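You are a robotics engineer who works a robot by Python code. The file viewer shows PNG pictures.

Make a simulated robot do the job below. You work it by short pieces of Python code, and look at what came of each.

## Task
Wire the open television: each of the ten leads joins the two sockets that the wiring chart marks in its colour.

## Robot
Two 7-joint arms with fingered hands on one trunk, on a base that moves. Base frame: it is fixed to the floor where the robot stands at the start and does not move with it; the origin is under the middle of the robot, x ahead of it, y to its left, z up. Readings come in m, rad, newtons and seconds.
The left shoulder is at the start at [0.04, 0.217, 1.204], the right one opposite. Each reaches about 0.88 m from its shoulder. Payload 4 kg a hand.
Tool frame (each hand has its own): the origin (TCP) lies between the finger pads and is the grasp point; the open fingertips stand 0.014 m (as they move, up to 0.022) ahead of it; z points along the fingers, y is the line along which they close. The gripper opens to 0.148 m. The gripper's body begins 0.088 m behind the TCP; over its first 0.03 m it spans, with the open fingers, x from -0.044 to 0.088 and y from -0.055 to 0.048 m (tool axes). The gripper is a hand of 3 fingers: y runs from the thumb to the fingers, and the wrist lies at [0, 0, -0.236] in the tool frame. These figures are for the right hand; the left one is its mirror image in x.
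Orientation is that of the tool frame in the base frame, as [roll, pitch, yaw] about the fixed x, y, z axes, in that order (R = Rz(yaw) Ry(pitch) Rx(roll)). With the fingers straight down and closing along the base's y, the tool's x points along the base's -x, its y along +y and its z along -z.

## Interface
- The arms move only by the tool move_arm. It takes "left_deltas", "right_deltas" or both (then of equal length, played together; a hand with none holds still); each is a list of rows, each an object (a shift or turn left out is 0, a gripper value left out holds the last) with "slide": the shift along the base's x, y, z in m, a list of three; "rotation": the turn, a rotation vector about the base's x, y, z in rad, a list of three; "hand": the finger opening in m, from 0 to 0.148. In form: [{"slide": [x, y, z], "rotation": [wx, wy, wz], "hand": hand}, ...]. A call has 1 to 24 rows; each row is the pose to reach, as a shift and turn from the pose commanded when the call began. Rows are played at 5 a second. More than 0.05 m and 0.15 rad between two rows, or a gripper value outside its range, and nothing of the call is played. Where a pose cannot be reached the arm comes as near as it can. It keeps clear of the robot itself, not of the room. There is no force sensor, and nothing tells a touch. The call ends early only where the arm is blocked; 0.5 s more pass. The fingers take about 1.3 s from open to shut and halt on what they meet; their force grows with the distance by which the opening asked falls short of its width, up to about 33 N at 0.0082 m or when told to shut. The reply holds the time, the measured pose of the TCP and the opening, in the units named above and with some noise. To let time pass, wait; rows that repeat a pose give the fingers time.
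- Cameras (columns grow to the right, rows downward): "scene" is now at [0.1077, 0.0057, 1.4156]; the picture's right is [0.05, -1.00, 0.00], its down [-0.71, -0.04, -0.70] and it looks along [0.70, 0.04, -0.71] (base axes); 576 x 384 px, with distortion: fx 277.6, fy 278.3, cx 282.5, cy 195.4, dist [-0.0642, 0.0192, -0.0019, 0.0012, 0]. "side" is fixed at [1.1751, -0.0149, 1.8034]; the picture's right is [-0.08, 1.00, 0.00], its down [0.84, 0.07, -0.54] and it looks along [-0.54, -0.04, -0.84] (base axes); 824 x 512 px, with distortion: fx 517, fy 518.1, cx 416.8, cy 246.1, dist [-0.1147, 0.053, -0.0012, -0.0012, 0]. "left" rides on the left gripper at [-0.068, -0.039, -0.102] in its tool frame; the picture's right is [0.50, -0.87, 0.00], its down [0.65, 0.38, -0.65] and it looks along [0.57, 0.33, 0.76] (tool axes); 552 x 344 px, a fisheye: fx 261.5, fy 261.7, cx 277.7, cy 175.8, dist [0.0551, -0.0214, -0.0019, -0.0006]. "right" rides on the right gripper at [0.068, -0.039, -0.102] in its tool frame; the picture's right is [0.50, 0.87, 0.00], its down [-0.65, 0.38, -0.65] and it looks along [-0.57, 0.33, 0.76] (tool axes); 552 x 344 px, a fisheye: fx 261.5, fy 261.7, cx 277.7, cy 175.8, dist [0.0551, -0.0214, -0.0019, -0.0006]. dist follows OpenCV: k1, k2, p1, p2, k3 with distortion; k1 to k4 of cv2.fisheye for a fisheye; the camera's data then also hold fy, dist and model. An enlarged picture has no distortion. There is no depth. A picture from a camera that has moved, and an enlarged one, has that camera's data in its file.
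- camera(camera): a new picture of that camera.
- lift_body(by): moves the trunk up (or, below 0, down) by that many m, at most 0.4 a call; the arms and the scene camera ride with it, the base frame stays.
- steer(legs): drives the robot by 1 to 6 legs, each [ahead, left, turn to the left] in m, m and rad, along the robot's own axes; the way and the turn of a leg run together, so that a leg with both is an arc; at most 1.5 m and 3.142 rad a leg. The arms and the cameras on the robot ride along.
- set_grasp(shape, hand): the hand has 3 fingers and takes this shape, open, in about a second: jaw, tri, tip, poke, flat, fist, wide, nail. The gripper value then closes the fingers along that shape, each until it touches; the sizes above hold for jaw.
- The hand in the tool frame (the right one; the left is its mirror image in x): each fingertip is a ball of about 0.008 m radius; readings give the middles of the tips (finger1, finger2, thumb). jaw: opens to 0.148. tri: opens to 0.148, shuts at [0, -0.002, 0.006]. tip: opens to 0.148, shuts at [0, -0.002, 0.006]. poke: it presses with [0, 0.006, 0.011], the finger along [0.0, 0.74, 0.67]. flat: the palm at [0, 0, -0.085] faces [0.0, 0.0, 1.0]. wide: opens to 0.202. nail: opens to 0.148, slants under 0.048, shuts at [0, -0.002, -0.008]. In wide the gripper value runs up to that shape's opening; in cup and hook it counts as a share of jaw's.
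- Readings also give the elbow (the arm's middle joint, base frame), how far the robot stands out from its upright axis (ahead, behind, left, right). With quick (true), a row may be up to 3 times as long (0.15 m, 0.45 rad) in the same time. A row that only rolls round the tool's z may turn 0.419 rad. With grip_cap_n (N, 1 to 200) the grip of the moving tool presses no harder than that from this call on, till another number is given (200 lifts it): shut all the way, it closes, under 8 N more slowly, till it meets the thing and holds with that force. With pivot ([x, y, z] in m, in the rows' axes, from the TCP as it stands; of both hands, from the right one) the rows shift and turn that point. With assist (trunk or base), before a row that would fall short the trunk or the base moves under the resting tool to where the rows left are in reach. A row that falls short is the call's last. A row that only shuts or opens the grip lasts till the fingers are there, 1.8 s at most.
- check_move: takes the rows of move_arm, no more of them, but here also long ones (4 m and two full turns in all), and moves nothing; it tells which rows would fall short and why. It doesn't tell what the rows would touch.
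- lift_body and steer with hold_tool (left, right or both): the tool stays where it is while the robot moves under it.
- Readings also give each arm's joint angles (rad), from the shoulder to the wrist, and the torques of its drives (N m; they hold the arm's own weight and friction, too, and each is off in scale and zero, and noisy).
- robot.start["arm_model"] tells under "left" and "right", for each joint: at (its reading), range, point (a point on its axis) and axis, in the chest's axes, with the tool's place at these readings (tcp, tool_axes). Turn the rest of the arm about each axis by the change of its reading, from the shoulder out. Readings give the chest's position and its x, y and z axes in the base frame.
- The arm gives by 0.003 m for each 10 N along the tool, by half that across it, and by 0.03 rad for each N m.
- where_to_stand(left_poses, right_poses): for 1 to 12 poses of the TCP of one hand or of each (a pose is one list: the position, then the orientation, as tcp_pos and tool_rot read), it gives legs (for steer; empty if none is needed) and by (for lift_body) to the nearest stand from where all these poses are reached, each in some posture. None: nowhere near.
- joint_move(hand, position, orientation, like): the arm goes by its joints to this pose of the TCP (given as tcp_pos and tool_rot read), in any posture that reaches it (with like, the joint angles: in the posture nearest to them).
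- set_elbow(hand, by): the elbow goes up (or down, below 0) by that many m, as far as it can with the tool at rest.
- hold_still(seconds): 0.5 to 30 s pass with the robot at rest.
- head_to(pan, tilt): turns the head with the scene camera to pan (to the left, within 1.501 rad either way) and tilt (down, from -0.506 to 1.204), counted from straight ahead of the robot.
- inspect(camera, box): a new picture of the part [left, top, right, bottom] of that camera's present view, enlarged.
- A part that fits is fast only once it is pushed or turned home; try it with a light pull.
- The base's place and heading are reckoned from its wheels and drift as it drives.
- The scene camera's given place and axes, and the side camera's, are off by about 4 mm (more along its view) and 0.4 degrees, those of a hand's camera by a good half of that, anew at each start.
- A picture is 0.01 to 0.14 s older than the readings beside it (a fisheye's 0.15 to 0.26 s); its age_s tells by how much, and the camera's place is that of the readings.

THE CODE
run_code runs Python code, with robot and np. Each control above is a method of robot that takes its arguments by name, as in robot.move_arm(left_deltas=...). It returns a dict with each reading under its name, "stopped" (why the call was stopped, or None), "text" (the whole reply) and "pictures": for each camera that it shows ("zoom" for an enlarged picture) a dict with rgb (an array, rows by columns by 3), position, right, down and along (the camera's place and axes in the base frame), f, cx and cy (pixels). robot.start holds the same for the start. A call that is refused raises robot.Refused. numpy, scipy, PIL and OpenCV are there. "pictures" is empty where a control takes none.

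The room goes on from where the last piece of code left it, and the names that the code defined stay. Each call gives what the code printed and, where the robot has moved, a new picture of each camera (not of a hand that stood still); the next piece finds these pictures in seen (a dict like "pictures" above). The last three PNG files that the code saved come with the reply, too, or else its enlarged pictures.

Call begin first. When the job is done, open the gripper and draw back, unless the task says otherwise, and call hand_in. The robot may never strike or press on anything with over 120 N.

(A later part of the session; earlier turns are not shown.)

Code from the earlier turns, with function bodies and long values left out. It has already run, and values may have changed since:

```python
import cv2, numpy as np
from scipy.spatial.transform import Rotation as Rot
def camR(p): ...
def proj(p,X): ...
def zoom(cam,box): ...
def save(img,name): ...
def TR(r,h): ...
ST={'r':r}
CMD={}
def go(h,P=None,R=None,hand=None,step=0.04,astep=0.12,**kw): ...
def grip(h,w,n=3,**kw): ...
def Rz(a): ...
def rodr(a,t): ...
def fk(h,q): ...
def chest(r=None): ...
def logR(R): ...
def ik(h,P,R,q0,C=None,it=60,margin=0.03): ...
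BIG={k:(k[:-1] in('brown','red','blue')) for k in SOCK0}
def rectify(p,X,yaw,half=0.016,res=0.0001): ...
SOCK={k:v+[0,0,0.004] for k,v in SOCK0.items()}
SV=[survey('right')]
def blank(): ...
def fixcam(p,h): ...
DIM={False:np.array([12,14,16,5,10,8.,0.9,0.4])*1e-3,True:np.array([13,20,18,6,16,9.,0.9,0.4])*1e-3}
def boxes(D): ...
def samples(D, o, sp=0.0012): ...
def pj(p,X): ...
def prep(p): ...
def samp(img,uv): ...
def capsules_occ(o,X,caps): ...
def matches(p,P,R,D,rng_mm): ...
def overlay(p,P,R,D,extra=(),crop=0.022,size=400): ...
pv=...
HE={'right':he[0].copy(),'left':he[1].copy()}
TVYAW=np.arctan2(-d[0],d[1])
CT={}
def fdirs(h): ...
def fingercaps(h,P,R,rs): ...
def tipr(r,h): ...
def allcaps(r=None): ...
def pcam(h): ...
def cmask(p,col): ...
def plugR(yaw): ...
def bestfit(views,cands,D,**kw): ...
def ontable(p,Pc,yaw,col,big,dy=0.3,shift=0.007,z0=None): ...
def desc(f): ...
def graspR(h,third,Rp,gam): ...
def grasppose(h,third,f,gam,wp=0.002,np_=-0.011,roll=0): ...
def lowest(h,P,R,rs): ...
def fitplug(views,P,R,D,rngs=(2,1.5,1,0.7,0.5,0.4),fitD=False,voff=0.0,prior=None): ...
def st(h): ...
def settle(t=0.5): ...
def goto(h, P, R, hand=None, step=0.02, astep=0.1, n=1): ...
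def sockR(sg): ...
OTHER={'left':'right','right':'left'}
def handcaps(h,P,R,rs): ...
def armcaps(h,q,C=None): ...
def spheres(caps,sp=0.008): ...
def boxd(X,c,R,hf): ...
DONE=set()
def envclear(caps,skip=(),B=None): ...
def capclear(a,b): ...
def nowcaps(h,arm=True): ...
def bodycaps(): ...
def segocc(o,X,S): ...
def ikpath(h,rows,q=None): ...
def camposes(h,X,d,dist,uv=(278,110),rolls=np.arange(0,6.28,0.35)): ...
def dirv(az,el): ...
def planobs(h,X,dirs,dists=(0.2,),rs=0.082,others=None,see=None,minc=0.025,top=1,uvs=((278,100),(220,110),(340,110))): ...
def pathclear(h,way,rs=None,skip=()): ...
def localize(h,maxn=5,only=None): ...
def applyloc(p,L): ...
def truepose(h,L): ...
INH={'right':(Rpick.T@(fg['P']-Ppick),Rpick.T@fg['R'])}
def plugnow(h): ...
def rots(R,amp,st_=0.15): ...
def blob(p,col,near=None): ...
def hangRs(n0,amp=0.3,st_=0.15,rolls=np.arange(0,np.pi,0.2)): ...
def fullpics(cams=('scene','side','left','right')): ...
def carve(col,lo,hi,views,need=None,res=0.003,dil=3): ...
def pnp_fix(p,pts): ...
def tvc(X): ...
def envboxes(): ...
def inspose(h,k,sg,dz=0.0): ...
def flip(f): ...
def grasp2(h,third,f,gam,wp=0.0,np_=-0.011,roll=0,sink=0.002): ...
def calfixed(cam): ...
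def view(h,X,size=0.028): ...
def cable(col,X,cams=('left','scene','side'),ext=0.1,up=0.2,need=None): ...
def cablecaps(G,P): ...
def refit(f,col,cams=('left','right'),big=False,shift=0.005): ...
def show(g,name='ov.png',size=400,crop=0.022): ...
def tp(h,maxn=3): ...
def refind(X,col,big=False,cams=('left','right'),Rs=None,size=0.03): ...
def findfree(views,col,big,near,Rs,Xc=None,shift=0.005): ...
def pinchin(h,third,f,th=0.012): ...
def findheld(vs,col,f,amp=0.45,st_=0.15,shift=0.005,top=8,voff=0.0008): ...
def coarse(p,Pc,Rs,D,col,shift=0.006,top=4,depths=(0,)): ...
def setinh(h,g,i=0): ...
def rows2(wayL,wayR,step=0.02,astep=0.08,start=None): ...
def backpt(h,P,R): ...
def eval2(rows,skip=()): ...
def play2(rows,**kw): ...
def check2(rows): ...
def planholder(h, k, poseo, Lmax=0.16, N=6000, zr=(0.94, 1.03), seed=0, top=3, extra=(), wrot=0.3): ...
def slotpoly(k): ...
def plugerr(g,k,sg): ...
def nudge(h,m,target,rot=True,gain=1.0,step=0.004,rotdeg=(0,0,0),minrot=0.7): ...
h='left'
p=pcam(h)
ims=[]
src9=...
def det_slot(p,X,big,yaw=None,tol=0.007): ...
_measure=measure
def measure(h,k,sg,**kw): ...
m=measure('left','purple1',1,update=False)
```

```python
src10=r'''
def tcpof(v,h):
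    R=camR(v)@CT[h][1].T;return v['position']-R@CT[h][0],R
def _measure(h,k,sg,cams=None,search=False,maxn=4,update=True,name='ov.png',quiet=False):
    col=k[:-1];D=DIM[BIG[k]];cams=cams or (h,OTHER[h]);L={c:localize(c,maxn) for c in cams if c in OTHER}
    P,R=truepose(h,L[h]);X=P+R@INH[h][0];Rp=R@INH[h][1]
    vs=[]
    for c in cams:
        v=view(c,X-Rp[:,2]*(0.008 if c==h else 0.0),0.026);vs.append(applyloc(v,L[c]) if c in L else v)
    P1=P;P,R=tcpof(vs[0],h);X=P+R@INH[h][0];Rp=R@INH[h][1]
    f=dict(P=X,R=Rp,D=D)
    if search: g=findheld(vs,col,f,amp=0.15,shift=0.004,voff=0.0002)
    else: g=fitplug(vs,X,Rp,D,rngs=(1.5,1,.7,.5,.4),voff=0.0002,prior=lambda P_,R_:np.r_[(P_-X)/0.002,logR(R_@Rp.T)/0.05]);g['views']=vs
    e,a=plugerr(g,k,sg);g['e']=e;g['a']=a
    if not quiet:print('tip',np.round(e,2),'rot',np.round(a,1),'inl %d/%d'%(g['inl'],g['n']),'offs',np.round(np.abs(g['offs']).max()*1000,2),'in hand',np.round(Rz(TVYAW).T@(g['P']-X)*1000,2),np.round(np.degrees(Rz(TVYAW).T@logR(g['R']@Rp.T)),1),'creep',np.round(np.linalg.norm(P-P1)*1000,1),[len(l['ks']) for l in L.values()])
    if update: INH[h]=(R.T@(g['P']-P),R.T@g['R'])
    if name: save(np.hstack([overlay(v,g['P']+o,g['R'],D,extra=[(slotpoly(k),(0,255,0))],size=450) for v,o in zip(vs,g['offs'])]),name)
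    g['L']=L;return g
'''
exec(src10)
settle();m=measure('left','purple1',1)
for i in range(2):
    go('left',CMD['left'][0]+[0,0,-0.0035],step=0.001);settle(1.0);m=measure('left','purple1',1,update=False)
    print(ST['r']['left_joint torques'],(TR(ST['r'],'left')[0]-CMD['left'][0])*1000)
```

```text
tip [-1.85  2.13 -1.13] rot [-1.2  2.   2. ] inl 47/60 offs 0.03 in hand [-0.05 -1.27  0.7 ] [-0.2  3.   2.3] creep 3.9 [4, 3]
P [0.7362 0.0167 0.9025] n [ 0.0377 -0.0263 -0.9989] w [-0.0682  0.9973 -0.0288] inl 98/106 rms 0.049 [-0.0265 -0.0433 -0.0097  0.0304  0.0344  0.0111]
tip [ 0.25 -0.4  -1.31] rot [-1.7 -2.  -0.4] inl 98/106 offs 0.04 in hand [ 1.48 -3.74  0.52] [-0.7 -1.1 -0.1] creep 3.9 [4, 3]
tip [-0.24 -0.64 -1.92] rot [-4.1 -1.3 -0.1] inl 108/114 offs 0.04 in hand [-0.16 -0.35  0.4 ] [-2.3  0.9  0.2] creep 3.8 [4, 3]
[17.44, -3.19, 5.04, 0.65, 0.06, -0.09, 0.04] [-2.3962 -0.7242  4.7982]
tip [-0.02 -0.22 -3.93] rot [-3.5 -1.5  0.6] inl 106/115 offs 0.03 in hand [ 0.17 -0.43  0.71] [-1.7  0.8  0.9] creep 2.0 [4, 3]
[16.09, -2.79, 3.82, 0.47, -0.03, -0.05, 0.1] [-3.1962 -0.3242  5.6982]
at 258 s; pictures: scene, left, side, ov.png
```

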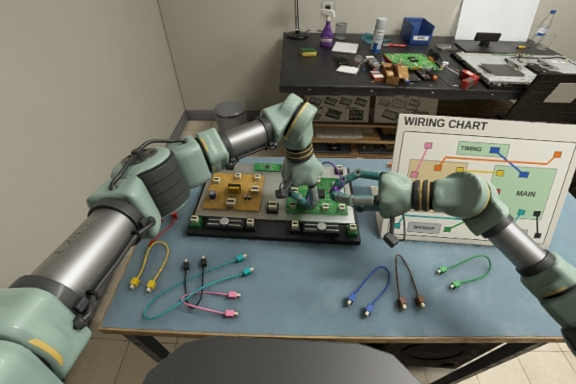

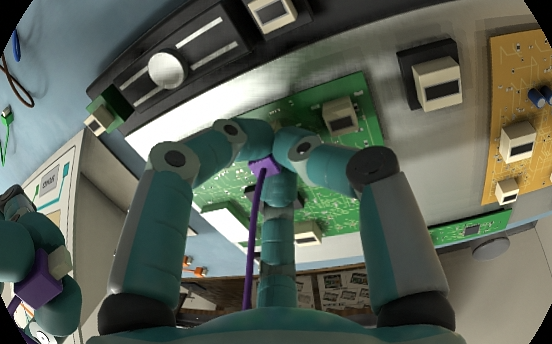

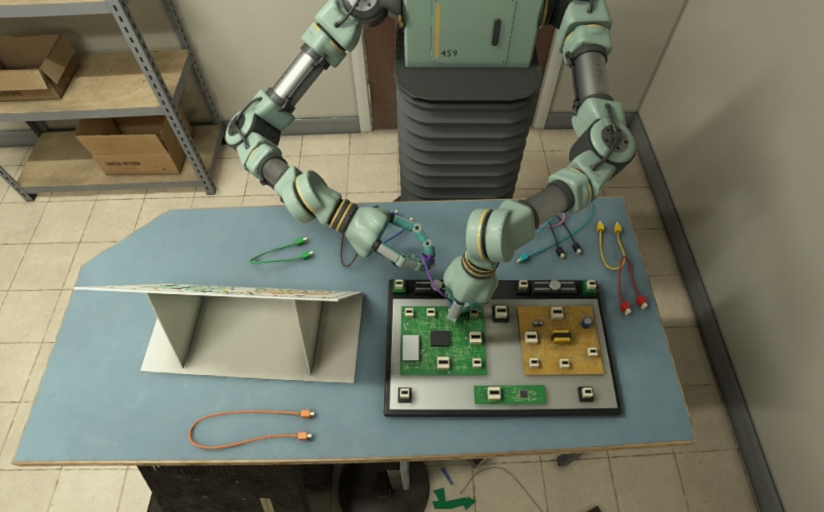

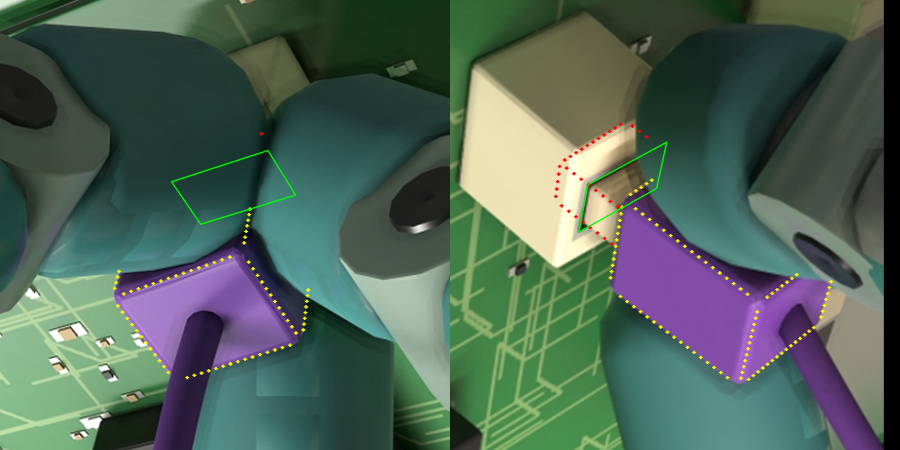

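```python
for i in range(2):
    go('left',CMD['left'][0]+[0,-0.0003,-0.0025],step=0.001);settle(1.0);m=measure('left','purple1',1,update=False)
    print(ST['r']['left_joint torques'],(TR(ST['r'],'left')[0]-CMD['left'][0])*1000,(tcpof(m['views'][0],'left')[0]-CMD['left'][0])*1000)
```

```text
tip [ 0.03 -0.34 -7.61] rot [-2.5 -0.6  0.5] inl 85/90 offs 0.02 in hand [-0.04 -0.35  0.43] [-0.8  1.5  0.8] creep 3.9 [4, 3]
[17.42, -2.65, 4.83, 0.62, -0.26, -0.3, 0.1] [-1.6962 -1.4242  6.1982] [-2.263   1.4787  5.4588]
tip [ 0.19 -0.22 -8.39] rot [-0.3 -1.1  0.2] inl 78/88 offs 0.12 in hand [0.24 0.01 0.19] [1.4 1.1 0.5] creep 3.2 [4, 3]
[15.9, -4.03, 3.85, 0.48, 0.14, -0.26, 0.1] [-1.9962 -1.4242  7.6982] [-2.4192  1.2209  7.4284]
at 262 s; pictures: scene, left, side, ov.png
```

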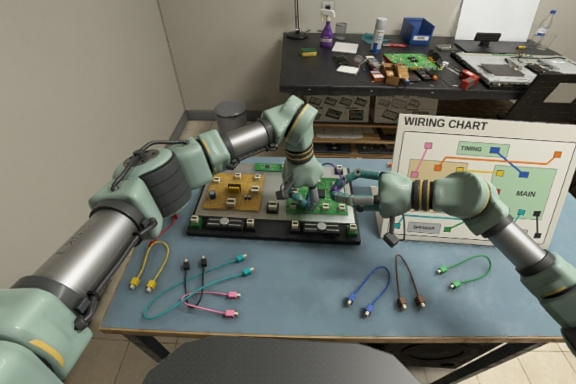

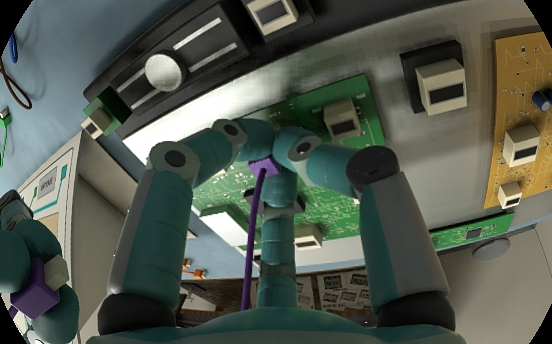

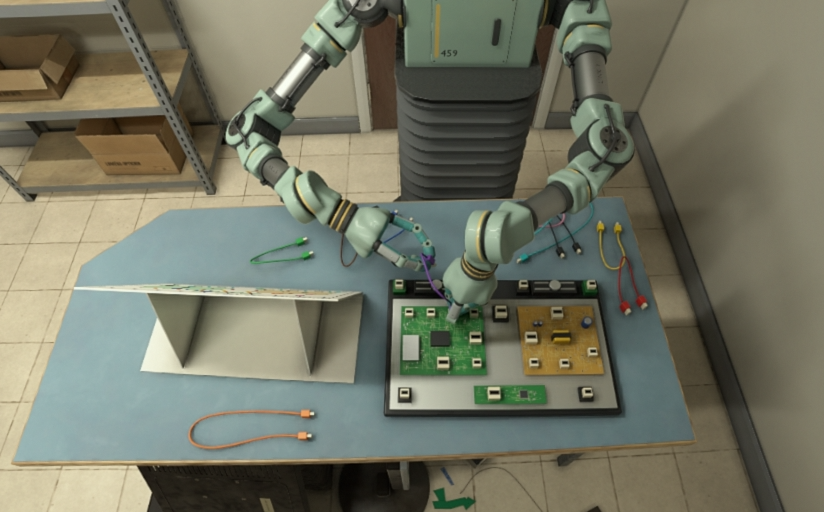

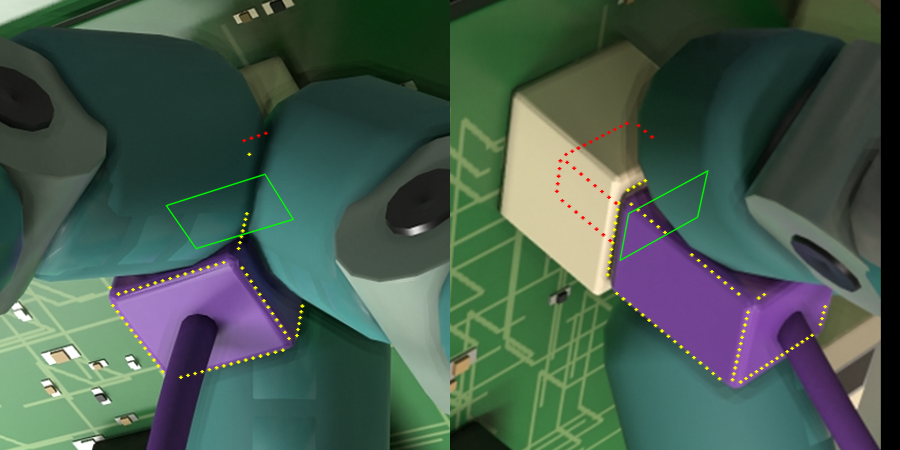

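```python
def torq(h,n=4): return np.mean([settle()[h+'_joint torques'] for i in range(n)],0)
def force(h,t1,t0):
    p,R,pts,axs=fk(h,ST['r'][h+'_joint angles']);J=np.cross(axs,p-pts);return np.round(-chest()[1]@np.linalg.lstsq(J[:5],(t1-t0)[:5],rcond=None)[0],1)
T0=np.array([20.81,-2.97,6.11,0.91,-0.02,-0.15,0.11])
go('left',CMD['left'][0]+[0,0,-0.0015],step=0.001);settle(1.0);m=measure('left','purple1',1,update=False);print(force('left',torq('left'),T0))
go('left',CMD['left'][0]+[0,0,0.007],step=0.002);settle(1.0);m=measure('left','purple1',1,update=False);print(force('left',torq('left'),T0))
go('left',CMD['left'][0]+[0,0,0.003],step=0.001);settle(1.0);m=measure('left','purple1',1,update=False);print(force('left',torq('left'),T0))
```

```text
tip [ 0.4  -0.01 -8.34] rot [ 0.8 -1.7  0.2] inl 70/89 offs 0.07 in hand [0.14 0.38 0.48] [2.6 0.4 0.5] creep 3.2 [4, 3]
P [0.7361 0.0166 0.8956] n [ 0.0023 -0.0097 -0.9998] w [-0.0748  0.9973 -0.0099] inl 83/95 rms 0.038 [-0.0038 -0.0389 -0.0144  0.004   0.0388  0.0161]
tip [-0.1  -0.39 -8.17] rot [-0.6 -0.1 -0.1] inl 83/95 offs 0.04 in hand [-0.14  0.2   0.65] [1.2 2.  0.3] creep 3.2 [4, 3]
[-1.8  2.2 11. ]
tip [ 0.   -0.49 -8.21] rot [-0.3 -0.6 -0. ] inl 81/95 offs 0.04 in hand [-0.15  0.09  0.08] [1.3 1.5 0.3] creep 4.3 [4, 3]
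[0.5 1.7 2.9]
tip [-0.08 -0.17 -7.43] rot [ 2.8 -0.3  0.1] inl 77/96 offs 0.08 in hand [-0.37  0.16 -1.32] [4.2 1.7 0.5] creep 3.6 [4, 3]
P [0.7361 0.0164 0.8963] n [-0.001   0.0537 -0.9984] w [-0.0792  0.9956  0.0537] inl 80/94 rms 0.049 [-0.0774 -0.0041 -0.0785  0.0771  0.0031  0.0751]
tip [-0.09 -0.07 -7.44] rot [ 3.1 -0.2  0.2] inl 80/94 offs 0.08 in hand [-0.37  0.22 -1.33] [4.5 1.8 0.6] creep 3.6 [4, 3]
[-1.5  0.5 -7.4]
at 275 s; pictures: scene, side, ov.png
```

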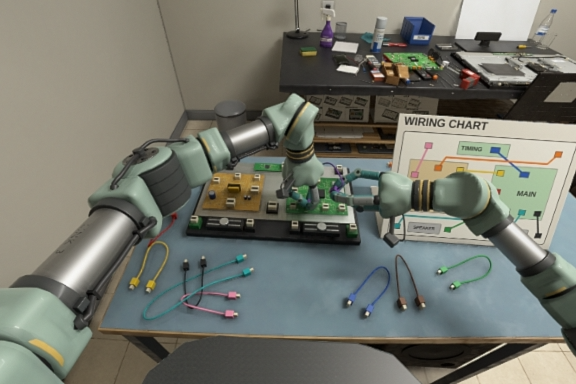

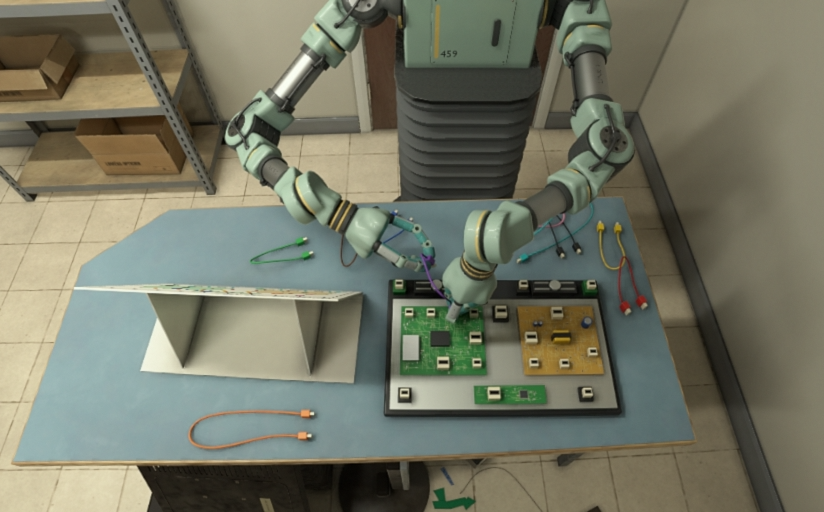

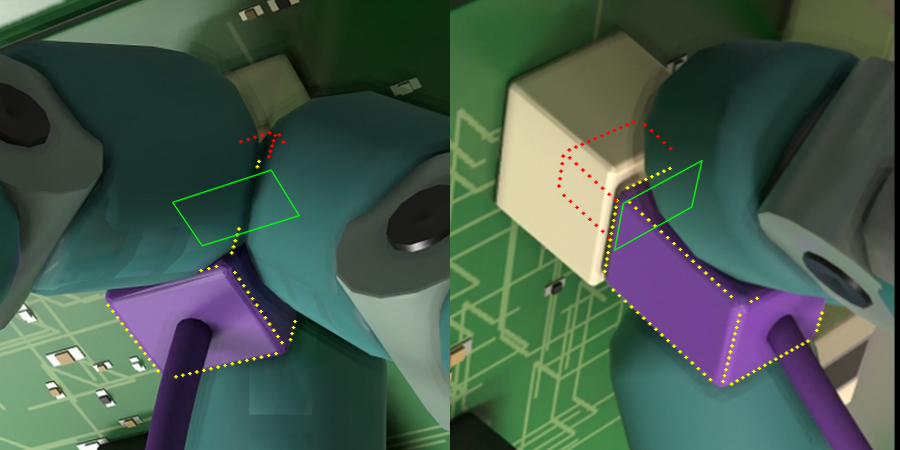

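```python
go('left',CMD['left'][0]+[0,0,-0.009],step=0.002);settle(1.0);m=measure('left','purple1',1,update=False);print(force('left',torq('left',2),T0))
go('left',CMD['left'][0]+[0,0,0.004],step=0.002)
print(grip('left',0.032,n=5))
go('left',CMD['left'][0]+[0,0.012,0.02],step=0.008)
go('left',CMD['left'][0]+[0,0.05,0.03],step=0.015);settle()
def checkplug(k,cams,name='ov.png',maxn=4):
    D=DIM[BIG[k]];X=SOCK[k]+[0,0,-0.0002];vs=[]
    for c in cams:
        v=view(c,X+[0,0,0.004],0.028);vs.append(applyloc(v,localize(c,maxn)) if c in OTHER else v)
    D0=D.copy();D0[3:6]=1e-4
    g=fitplug(vs,X,sockR(1),D0,rngs=(1.5,1,.7,.5,.4),voff=0.0002,prior=lambda P,R:np.r_[(P-X)[:2]/0.0004,(P-X)[2]/0.003,logR(R@sockR(1).T)/0.05]);g['views']=vs;g['D']=D
    e,a=plugerr(g,k,1);print(k,'gap %.2f mm'%((g['P'][2]-X[2])*1000),np.round(e,2),np.round(a,1),'inl %d/%d'%(g['inl'],g['n']))
    g['D']=D0
    if name: show(g,name)
    return g
DONE.add('purple1')
g=checkplug('purple1',('left','right'))
```

```text
tip [-0.01 -0.32 -8.04] rot [ 0.8 -0.2 -0.3] inl 86/97 offs 0.03 in hand [-0.26  0.19  0.26] [2.6 1.9 0.1] creep 2.9 [4, 3]
[-1.2  3.4  6.7]
(0.0314, array([[-0.0203,  0.011 ,  0.006 ],
       [ 0.0208,  0.0126,  0.0058],
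       [-0.0006, -0.0237,  0.0047]]))
purple1 gap -0.10 mm [ 0.41 -0.04 -8.3 ] [-0.1 -0.2 -0.3] inl 76/83
at 285 s; pictures: scene, left, side, ov.png
```

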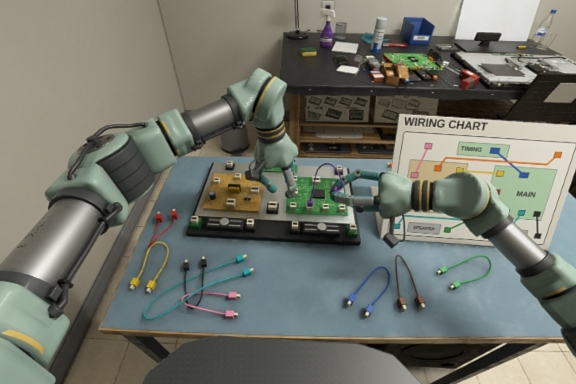

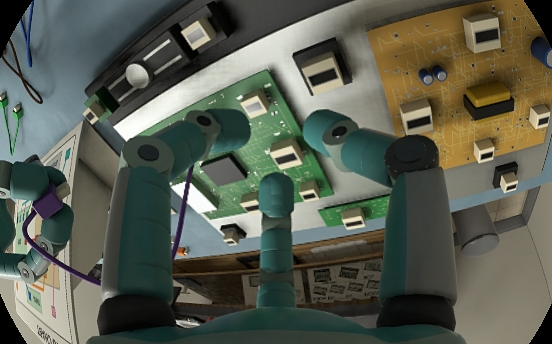

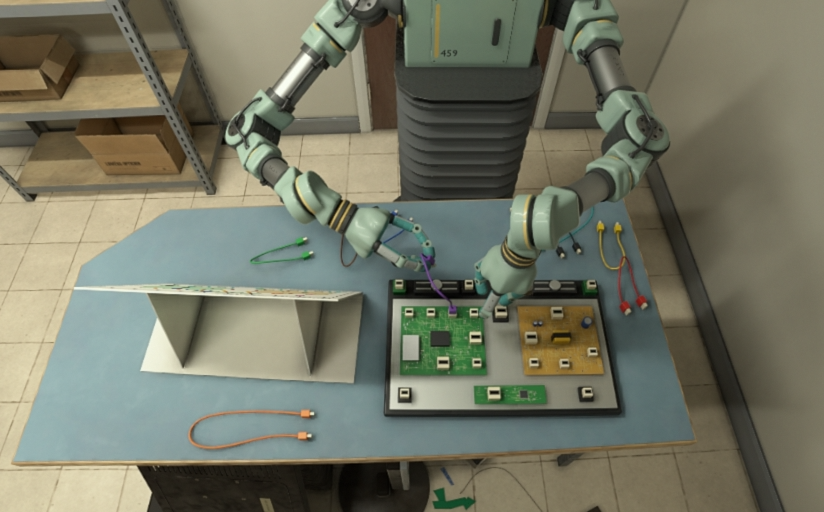

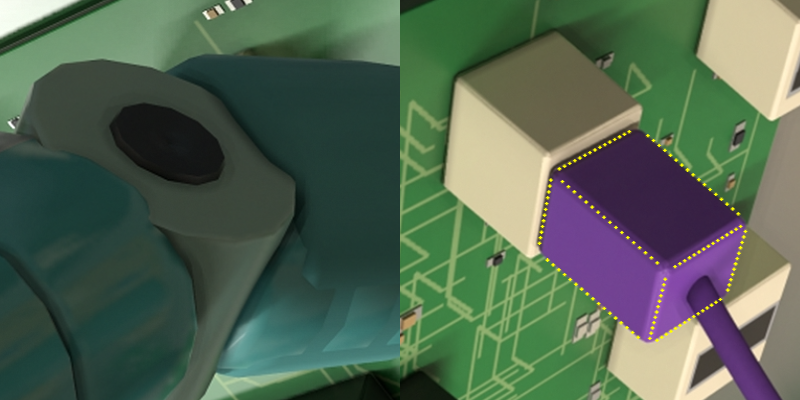

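```python
for h in('right','left'):
    A=np.array([np.r_[s['R'].T@(s['obs'][0]['cam']['position']-s['P']),logR(s['R'].T@camR(s['obs'][0]['cam'])@CT[h][1].T)] for s in SV if s['h']==h])
    print(h);print(A*1000);print(A.mean(0)*1000,A.std(0)*1000)
# do the per-view BA corrections correlate with the reading differences?
for s,v in zip(SV,pv):
    h=s['h'];c=s['obs'][0]['cam'];nom=np.array([0.068 if h=='right' else -0.068,-0.03925,-0.102])
    print(h,(s['P']+s['R']@nom-c['position'])*1000,v[:3]*1000)
blank()
```

```text
right
[[  68.9892  -39.0511 -101.2205    3.4973    4.3775   -4.7162]
 [  68.0584  -39.5295 -101.4361    0.0445    4.121    -4.3694]
 [  68.8173  -37.9796 -103.0331   -0.5492    4.0893   -2.1359]
 [  67.1524  -37.8027 -101.1642    1.5422    2.8269   -2.6839]
 [  67.5145  -39.7951 -100.9227    1.9343    3.3579   -6.0345]
 [  68.4316  -38.4022 -101.9324    0.3412    3.8901   -3.3081]
 [  67.4169  -37.9716 -100.905     0.5347    3.2756   -1.3737]
 [  69.3204  -37.7763 -100.4641   -0.5617    3.1297   -2.7757]
 [  69.7647  -41.1453 -100.909    -0.5309    1.8112   -5.8166]]
[  68.385   -38.8281 -101.3319    0.6947    3.431    -3.6905] [0.8598 1.0873 0.714  1.3043 0.7546 1.5387]
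left
[[ -68.0457  -38.1471 -101.3926   -0.6546   -0.7103   -0.5312]
 [ -68.4636  -37.1187 -101.2906    1.7387   -1.9462    1.1992]
 [ -68.8175  -39.0752 -101.9061   -2.2787   -0.8827   -2.4745]
 [ -68.1232  -39.2781 -102.2015    0.3058   -1.3631    1.8779]
 [ -68.8636  -38.8196 -101.9126   -1.1734   -2.0991    0.682 ]
 [ -68.7726  -37.1352 -100.947    -1.0947   -0.0849   -0.1538]]
[ -68.5144  -38.2623 -101.6084   -0.5261   -1.1811    0.0999] [0.3306 0.8751 0.4317 1.2683 0.704  1.4023]
right [1.0107 0.5729 0.5255] [0.0546 0.616  0.0141]
right [0.0557 0.2787 0.5645] [-0.2219  0.4401 -0.6512]
right [ 1.4824 -0.2991 -1.0306] [ 0.9822 -0.4518 -0.8249]
right [ 1.6702 -0.165   0.8337] [ 0.3725 -0.3955  0.8102]
right [ 0.4101 -0.6038  1.0774] [-0.6254 -0.0682  0.2766]
right [0.4325 0.8472 0.0694] [ 0.1218  0.4455 -0.355 ]
right [ 0.7635 -1.1766  1.0982] [-0.3634 -1.2363 -0.295 ]
right [ 1.1642 -1.4284  1.6966] [-0.3156 -0.8718  0.3137]
right [0.964  2.1349 1.5523] [0.2744 1.952  0.5317]
left [ 0.2832 -1.0716  0.5991] [-0.4043  0.4488  0.5155]
left [ 1.8249 -1.2033  0.6946] [0.8758 0.5217 0.801 ]
left [ 0.6217 -0.5596  0.0898] [-0.0939  0.2933  0.1999]
left [ 0.1216 -0.0327 -0.2018] [-0.1779 -0.1185 -1.0225]
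left [ 0.8694 -0.2316  0.3593] [-0.0844 -0.4459  0.0309]
left [ 0.7823 -2.1163  1.0427] [-0.2728 -0.8646 -0.4048]
at 285 s; pictures: blank.png
```

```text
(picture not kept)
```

```python
src11=r'''
for h in('right','left'):
    ss=[s for s in SV if s['h']==h];Rm=Rot.from_matrix(np.array([s['R'].T@camR(s['obs'][0]['cam']) for s in ss])).mean().as_matrix()
    p0=np.array([0.0683 if h=='right' else -0.0683,-0.0388,-0.1015]);e=HE[h]
    CT[h]=(p0+Rm@e[:3],Rm@cv2.Rodrigues(e[3:6])[0])
def trim(h,a=0.35):
    Pm,Rm=TR(ST['r'],h);Pc,Rc=CMD[h];CMD[h]=(Pc+a*(Pm-Pc),cv2.Rodrigues(a*logR(Rm@Rc.T))[0]@Rc)
def fly(h,way,hand=None,step=0.03,astep=0.12,**kw):
    for w in way:
        if not go(h,w[0],w[1],hand,step,astep,**kw): return False
        trim(h)
    return True
def pcam(h):
    P,R=TR(ST['r'],h);Rc=R@CT[h][1]
    return dict(position=P+R@CT[h][0],right=Rc[:,0],down=Rc[:,1],along=Rc[:,2],f=261.5,fy=261.7,cx=277.7,cy=175.8,dist=np.array([0.0551,-0.0214,-0.0019,-0.0006]),model='fisheye')
def futurecaps(h,P,R):
    q,ok=ik(h,P,R,ST['r'][h+'_joint angles']);return handcaps(h,P,R,tipr(ST['r'],h))+armcaps(h,q)
'''
exec(src11);print(CT)
for h in OTHER:
    settle();print(h,(TR(ST['r'],h)[0]-CMD[h][0])*1000);trim(h,0.6)
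Pi,Ri=inspose('right','purple2',-1,0.016)
o=planobs('left',SOCK['purple2']+[0,0,0.004],[dirv(np.radians(a),np.radians(e)) for a in(-115,-100,-70,-55) for e in(22,30)],dists=(0.2,0.23),rs=0.06,others=futurecaps('right',Pi,Ri),minc=0.02,top=3)
for P,R in o: print(P,R[:,2],P+R@CT['left'][0],pathclear('left',[(CMD['left'][0]+[0,0.03,0.04],CMD['left'][1]),(P,R)],rs=0.06))
print(pathclear('right',[(Pi+[0,-0.02,0.06],Ri),(Pi,Ri)]))
```

```text
{'left': (array([-0.0686, -0.0398, -0.1039]), array([[ 0.4997,  0.6549,  0.5669],
       [-0.8662,  0.3786,  0.3261],
       [-0.0011, -0.654 ,  0.7565]])), 'right': (array([ 0.0676, -0.0399, -0.1015]), array([[ 0.4972, -0.6549, -0.5691],
       [ 0.8676,  0.3767,  0.3245],
       [ 0.0018, -0.6551,  0.7555]]))}
left [-1.3962 -1.2242  1.7982]
right [ 0.1888  0.0169 -2.5877]
[0.651  0.1371 0.9624] [ 0.2928 -0.4276 -0.8552] [0.5563 0.2103 1.0148] {'ik': True, 'env': (0.0339, 'green2'), 'other': 0.0772, 'arm': (0.159, 'table'), 'q': array([ 1.12,  0.67, -1.07,  1.93, -2.35,  1.59,  2.18])}
[0.6752 0.1406 0.9601] [ 0.1389 -0.5018 -0.8537] [0.6024 0.2343 1.0148] {'ik': True, 'env': (0.0328, 'spkL'), 'other': 0.0772, 'arm': (0.167, 'table'), 'q': array([ 1.16,  0.61, -1.07,  1.66, -2.13,  1.61,  1.76])}
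[0.6641 0.1075 0.9573] [ 0.4362 -0.3439 -0.8316] [0.5712 0.1891 0.9998] {'ik': True, 'env': (0.0362, 'green2'), 'other': 0.0772, 'arm': (0.1692, 'table'), 'q': array([ 1.19,  0.6 , -1.24,  2.  , -2.58,  1.54,  2.13])}
{'ik': True, 'env': (0.0123, 'purple2'), 'other': 0.0063, 'arm': (0.0938, 'chartbk'), 'q': array([ 1.18,  0.49, -1.23,  1.6 , -2.06,  1.46,  2.21])}
at 286 s; pictures: scene, side
```

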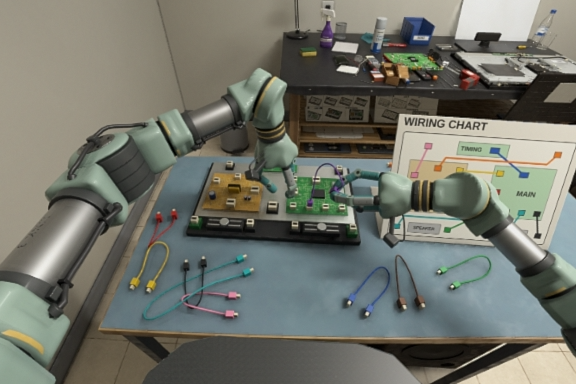

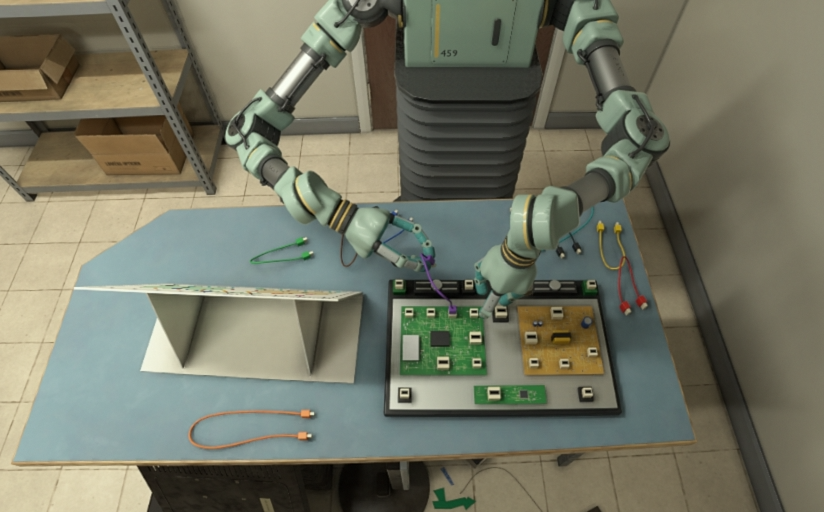

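```python
fly('left',[(CMD['left'][0]+[0,0.03,0.04],CMD['left'][1])]);grip('left',0.104,n=2)
fly('left',[o[0]])
print(pathclear('right',[(Pi+[0,-0.02,0.06],Ri),(Pi,Ri)]))
fly('right',[(Pi+[0,-0.02,0.06],Ri),(Pi,Ri)],step=0.012,astep=0.06);settle(1.0)
m=measure('right','purple2',-1,search=True)
```

```text
{'ik': True, 'env': (0.0123, 'purple2'), 'other': 0.0564, 'arm': (0.0935, 'chartbk'), 'q': array([ 1.18,  0.49, -1.23,  1.6 , -2.06,  1.46,  2.21])}
P [0.6688 0.0478 0.9118] n [-0.001   0.0235 -0.9997] w [ 0.0843 -0.9961 -0.0235] inl 102/108 rms 0.040 [ 0.0279  0.001   0.0519 -0.0271 -0.0013 -0.0487]
tip [-1.66  0.9   8.01] rot [ 1.3 -0.   0.5] inl 102/108 offs 0.05 in hand [0.31 0.11 1.25] [ 1.6 -0.1  0.4] creep 0.4 [3, 4]
at 297 s; pictures: scene, right, left, side, ov.png
```

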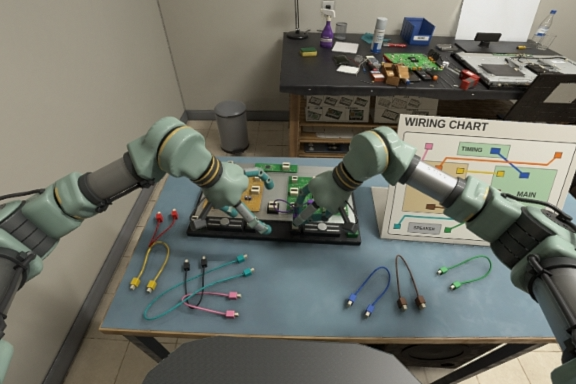

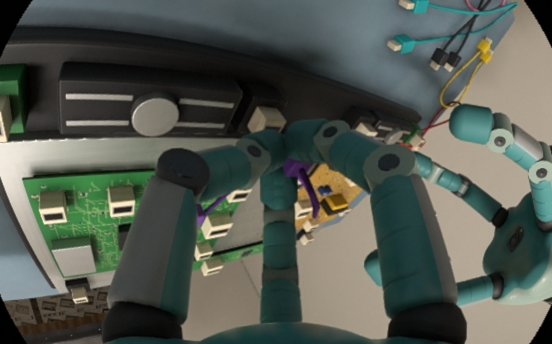

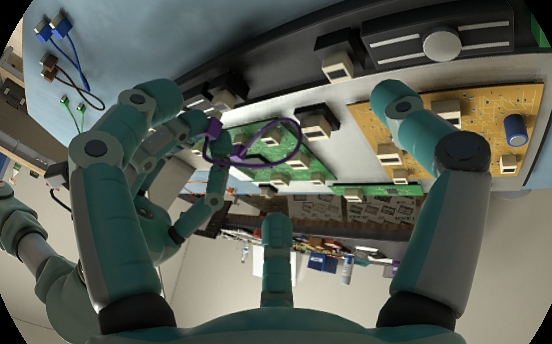

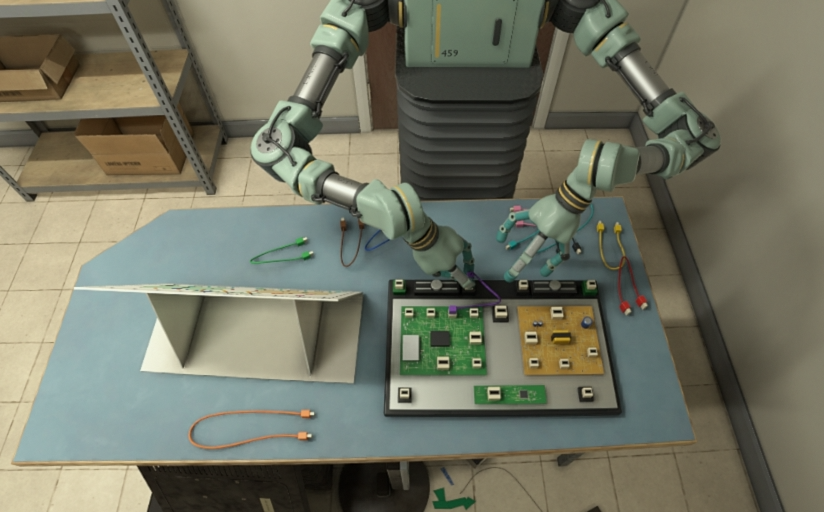

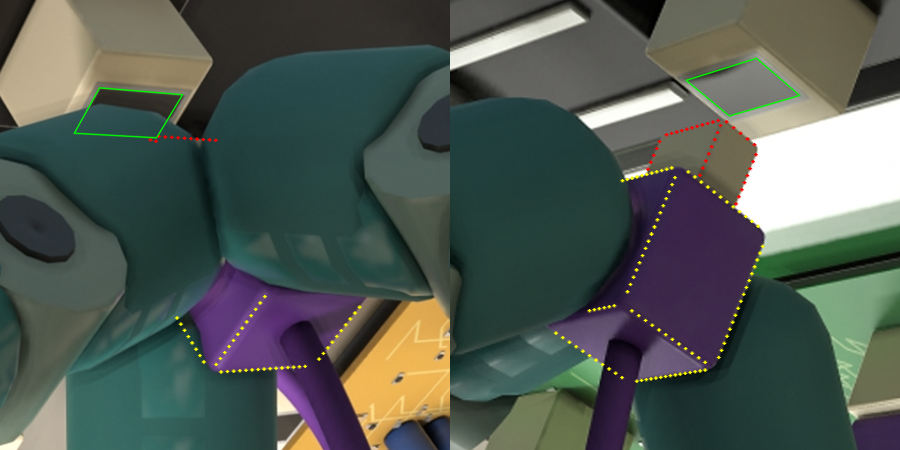

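```python
h,k,sg='right','purple2',-1
nudge(h,m,[0,0,2.5]);m=measure(h,k,sg)
for i in range(3):
    if np.abs(m['e'][:2]).max()<0.5:break
    nudge(h,m,[0,0,2.0],gain=0.8,rot=False);m=measure(h,k,sg)
T0=torq(h,3)
nudge(h,m,[0,0,-3],rot=False,step=0.001);m=measure(h,k,sg,update=False);print(force(h,torq(h,2),T0))
```

```text
tip [-0.04  0.4   3.51] rot [ 0.4 -0.  -0.2] inl 98/104 offs 0.05 in hand [-0.1   0.15  0.05] [ 0.1  0.  -0.1] creep 1.2 [3, 4]
tip [ 0.35 -0.33 -1.39] rot [ 1.7 -0.4  0.5] inl 87/106 offs 0.03 in hand [0.06 0.11 0.35] [ 1.3 -0.4  0.6] creep 2.4 [3, 4]
P [0.6708 0.0466 0.9025] n [ 0.0076  0.017  -0.9999] w [ 0.0772 -0.9969 -0.0163] inl 94/106 rms 0.053 [-0.0055  0.0268  0.0337  0.0053 -0.0267 -0.0325]
tip [ 0.28 -0.47 -1.3 ] rot [ 0.9 -0.5  0.1] inl 94/106 offs 0.03 in hand [-0.02  0.09  0.45] [ 0.5 -0.5  0.3] creep 2.4 [3, 4]
[-0.6 -0.   2.6]
at 304 s; pictures: scene, right, side, ov.png
```

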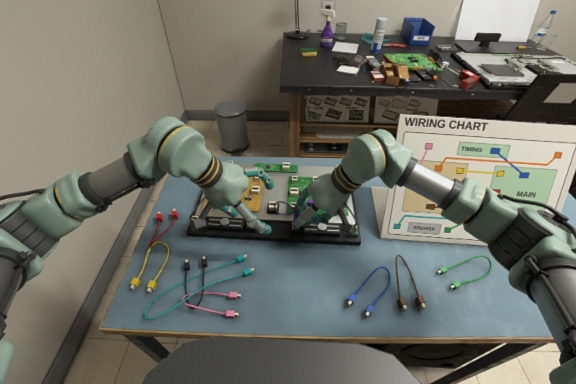

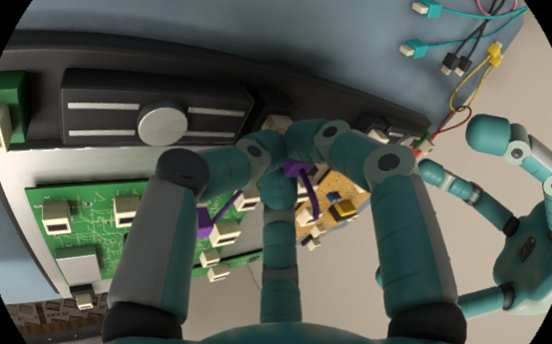

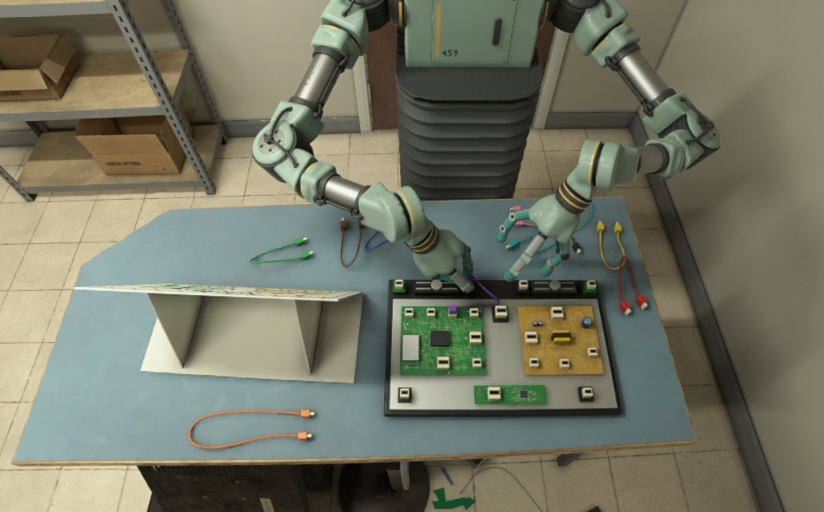

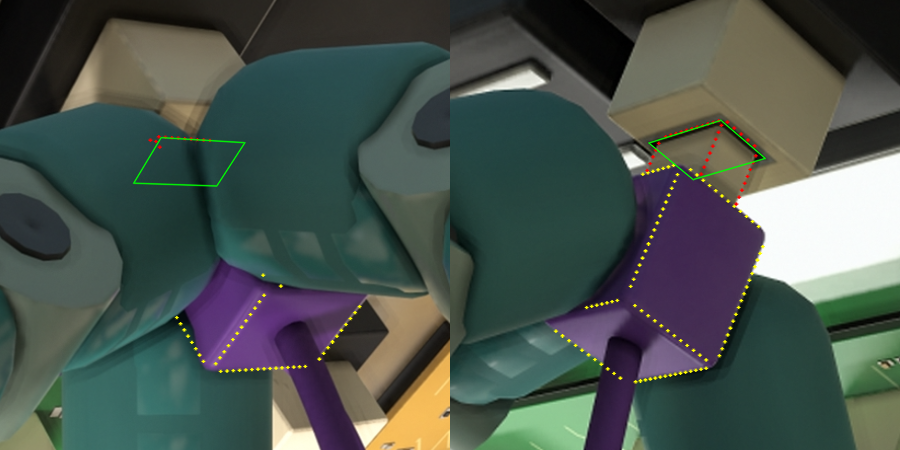

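```python
src12=r'''
_co=capsules_occ
HID=[None]
def capsules_occ(o,X,caps):
    occ=_co(o,X,caps)
    if HID[0] is not None:
        s=SOCK[HID[0]];occ|=(X[:,2]<s[2]+0.0002)&(np.linalg.norm(X[:,:2]-s[:2],axis=1)<0.012)
    return occ
def pushhome(h,k,sg,m,T0,cams=None,maxtravel=0.021,dz=0.0035,maxn=3):
    HID[0]=k;tr=0
    while tr<maxtravel:
        d=min(dz,0.002+max(0,(m['e'][2]+m['D'][5]*1000+0.2))*1e-3);tr+=d
        go(h,CMD[h][0]+[0,0,-d],step=0.0012);settle(0.7);m=measure(h,k,sg,cams=cams,maxn=maxn);F=force(h,torq(h,2),T0);print('  travel %.1f'%(tr*1000),'F',F)
        if m['e'][2]<-m['D'][5]*1000+0.15 or np.abs(m['a'][:2]).max()>9 or F[2]>24: break
    HID[0]=None;return m,F
'''
exec(src12)
m,F=pushhome(h,k,sg,m,T0)
```

```text
tip [ 0.21 -0.11 -2.61] rot [ 3.7  0.5 -0.1] inl 90/96 offs 0.09 in hand [-0.07  0.26  0.82] [3.2 0.6 0.1] creep 2.4 [3, 3]
  travel 3.5 F [-0.  -0.2  5.4]
tip [ 0.26  0.37 -4.  ] rot [5.9 1.9 1.4] inl 78/98 offs 0.07 in hand [-0.09  0.27  0.48] [2.  1.4 1.5] creep 2.2 [3, 3]
P [0.6709 0.0469 0.8999] n [-0.0487  0.0918 -0.9947] w [ 0.0777 -0.9924 -0.0951] inl 86/93 rms 0.043 [ 0.0476  0.0149  0.0827 -0.0477 -0.0145 -0.0813]
tip [ 0.01  0.44 -3.88] rot [5.5 2.4 0.3] inl 86/93 offs 0.08 in hand [-0.28  0.39  0.6 ] [1.6 1.9 0.4] creep 2.2 [3, 3]
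  travel 7.0 F [-1.2 -2.2  9. ]
tip [-0.04  0.86 -7.47] rot [6.3 1.4 1.4] inl 74/86 offs 0.05 in hand [0.15 0.22 0.09] [ 0.9 -1.   1.1] creep 2.4 [2, 3]
  travel 10.5 F [-1.3 -1.7  8.4]
tip [ 0.08  0.98 -7.98] rot [5.6 0.5 3.1] inl 94/107 offs 0.06 in hand [-0.17  0.04  0.46] [-0.9 -0.9  1.6] creep 0.9 [2, 3]
  travel 13.2 F [-1.4 -1.3 12.6]
at 315 s; pictures: scene, right, side, ov.png
```

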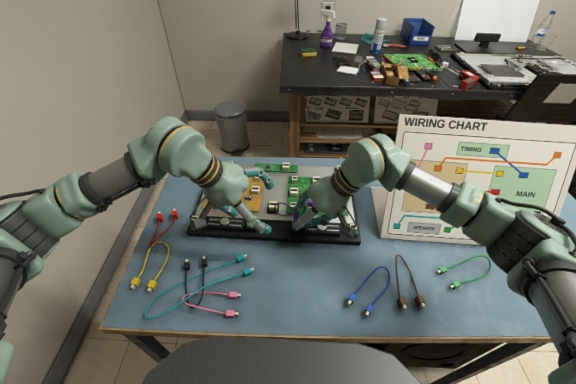

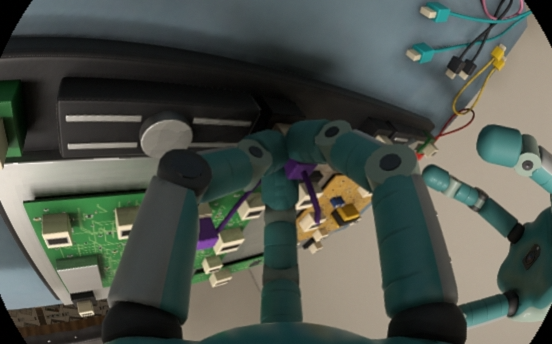

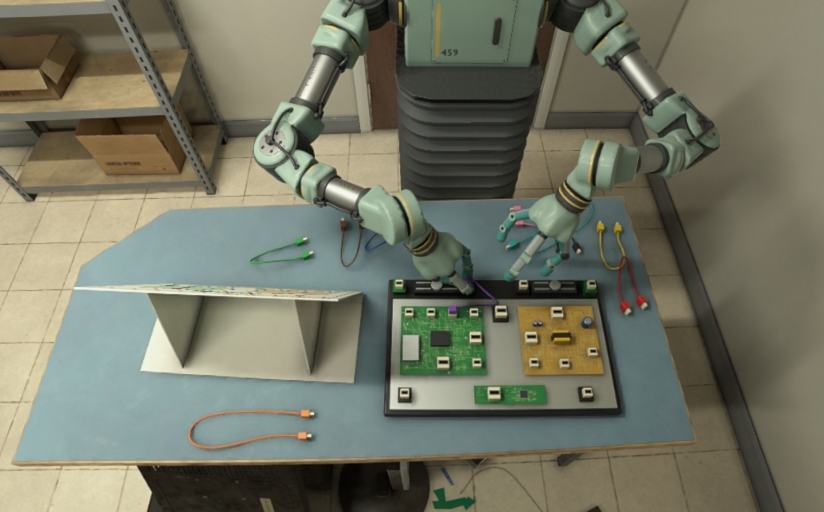

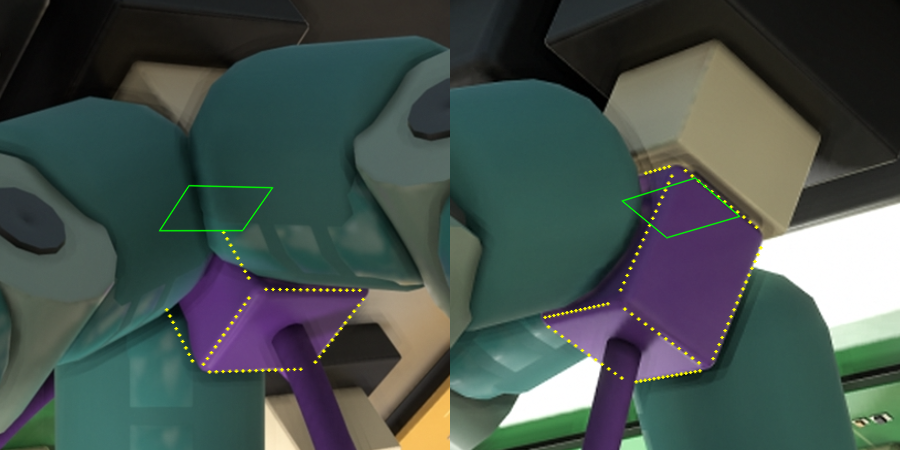

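```python
src13=r'''
def square(h,k,sg,m,T0,cams=None,n=2,lever=0.02,maxn=3):
    HID[0]=k
    for i in range(n):
        if np.abs(m['a']).max()<1.8: break
        a=np.radians(m['a']);Rv=Rz(TVYAW);Pc,Rc=CMD[h];dR=cv2.Rodrigues(-Rv@a*0.7)[0]
        piv=Pc+Rc@(INH[h][0]+INH[h][1][:,2]*0.004);d=-Rv@np.r_[np.clip(m['e'][:2],-1,1)*0,0]*1e-3
        extra=Rv@np.cross(-a*[1,1,0],[0,0,0.008])
        go(h,piv+dR@(Pc-piv)+d+extra,dR@Rc,step=0.001,astep=0.02);settle(0.7);m=measure(h,k,sg,cams=cams,maxn=maxn);print('  F',force(h,torq(h,2),T0))
    HID[0]=None;return m
'''
exec(src13)
m=square(h,k,sg,m,T0)
```

```text
tip [ 0.01  0.78 -8.32] rot [2.7 0.  1.5] inl 81/93 offs 0.05 in hand [-0.12 -0.03  0.11] [ 1.1 -0.   0.7] creep 3.0 [3, 3]
  F [-2.  -3.5 11.9]
tip [ 0.17  0.7  -8.43] rot [ 2.3 -0.1  0.6] inl 69/82 offs 0.04 in hand [ 0.06 -0.23  0.16] [ 1.5 -0.4 -0. ] creep 2.1 [2, 3]
P [0.6706 0.0476 0.8954] n [-0.0046  0.0384 -0.9994] w [ 0.083  -0.9958 -0.0383] inl 72/83 rms 0.043 [ 0.0391 -0.0004  0.046  -0.0393 -0.0006 -0.0455]
tip [ 0.06  0.71 -8.4 ] rot [2.2 0.1 0.4] inl 72/83 offs 0.05 in hand [-0.02 -0.21  0.19] [ 1.4 -0.2 -0.2] creep 2.1 [2, 3]
  F [-2.4 -5.5 12.1]
at 320 s; pictures: scene, right, side, ov.png
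```

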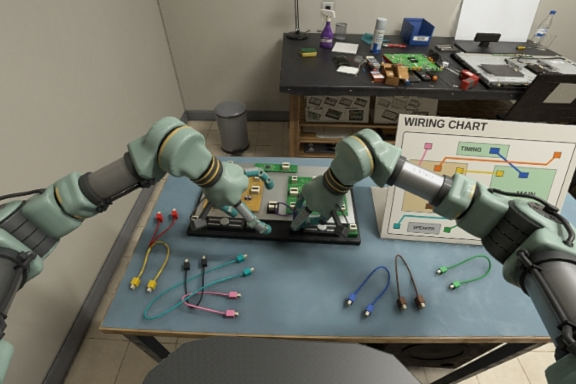

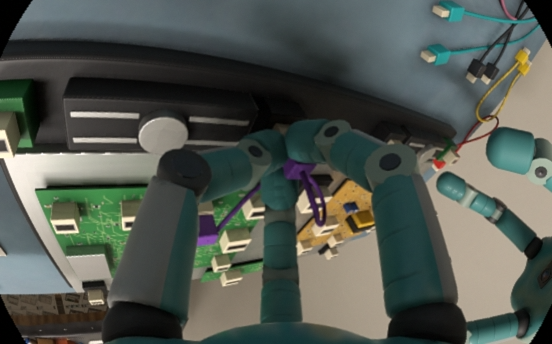

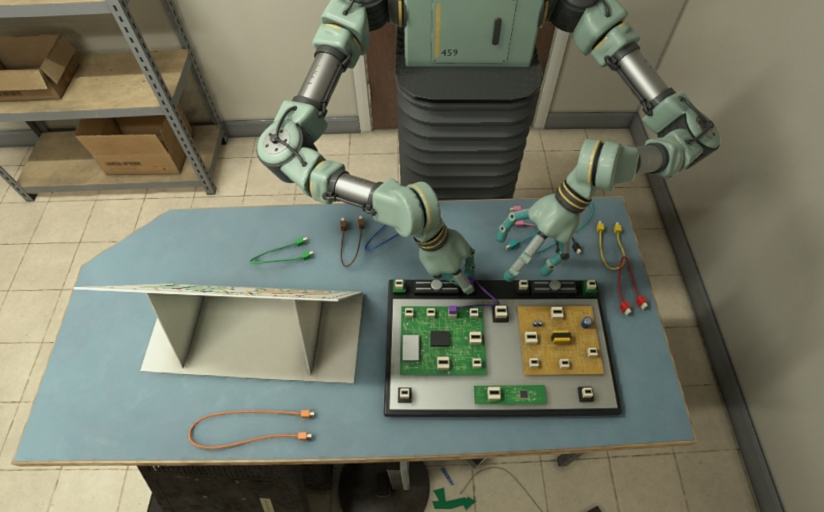

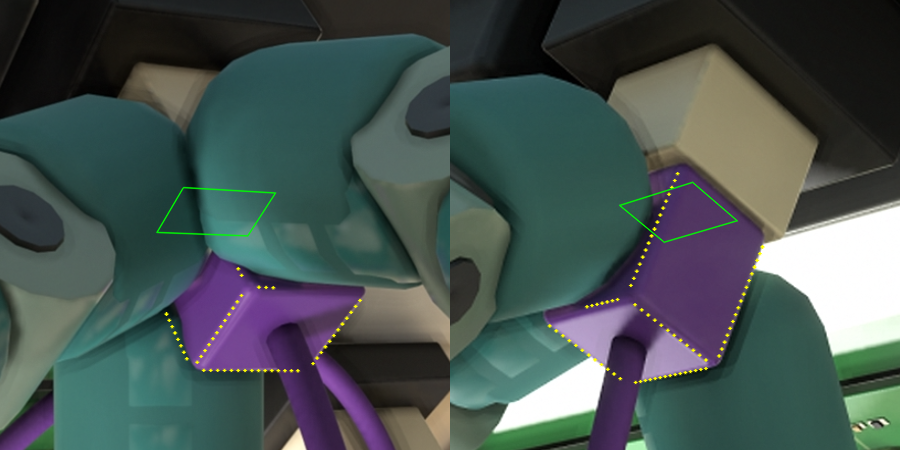

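```python
src14=r'''
def pinchmid(h,third):
    t=np.array(ST['r'][h+'_fingertips']);return t[[i for i in range(3) if i!=third]].mean(0)
def release(h,third,ease=0.004,up=0.0,w=0.028,away=0.05,rise=0.05,lat=(0,0)):
    go(h,CMD[h][0]+[lat[0],lat[1],ease],step=0.002);pm=pinchmid(h,third)
    Pc,Rc=CMD[h];u=Rc@fdirs(h)[third];u[2]=0;u/=np.linalg.norm(u)
    if up:
        grip(h,0.013,n=3);dR=rodr(np.cross(u,[0,0,1]),up);piv=Pc+Rc@pm
        go(h,piv+dR@(Pc-piv),dR@Rc,step=0.003,astep=0.05)
    print(grip(h,w,n=4)[0])
    go(h,CMD[h][0]+u*0.008+[0,0,0.018],step=0.008)
    go(h,CMD[h][0]+u*(away-0.008)+[0,0,rise-0.018],step=0.015);settle();trim(h,0.5)
'''
exec(src14)
release('right',2,ease=0.004,up=0.25,lat=(0,-0.001))
DONE.add('purple2')
g=checkplug('purple2',('left','side'))
save(zoom('scene',[230,160,370,253])['rgb'],'ov2.png')
```

```text
0.027
purple2 gap -0.04 mm [ 0.15  0.07 -8.24] [-0.4 -0.8 -1.8] inl 103/133
at 328 s; pictures: scene, right, side, ov.png, ov2.png
```

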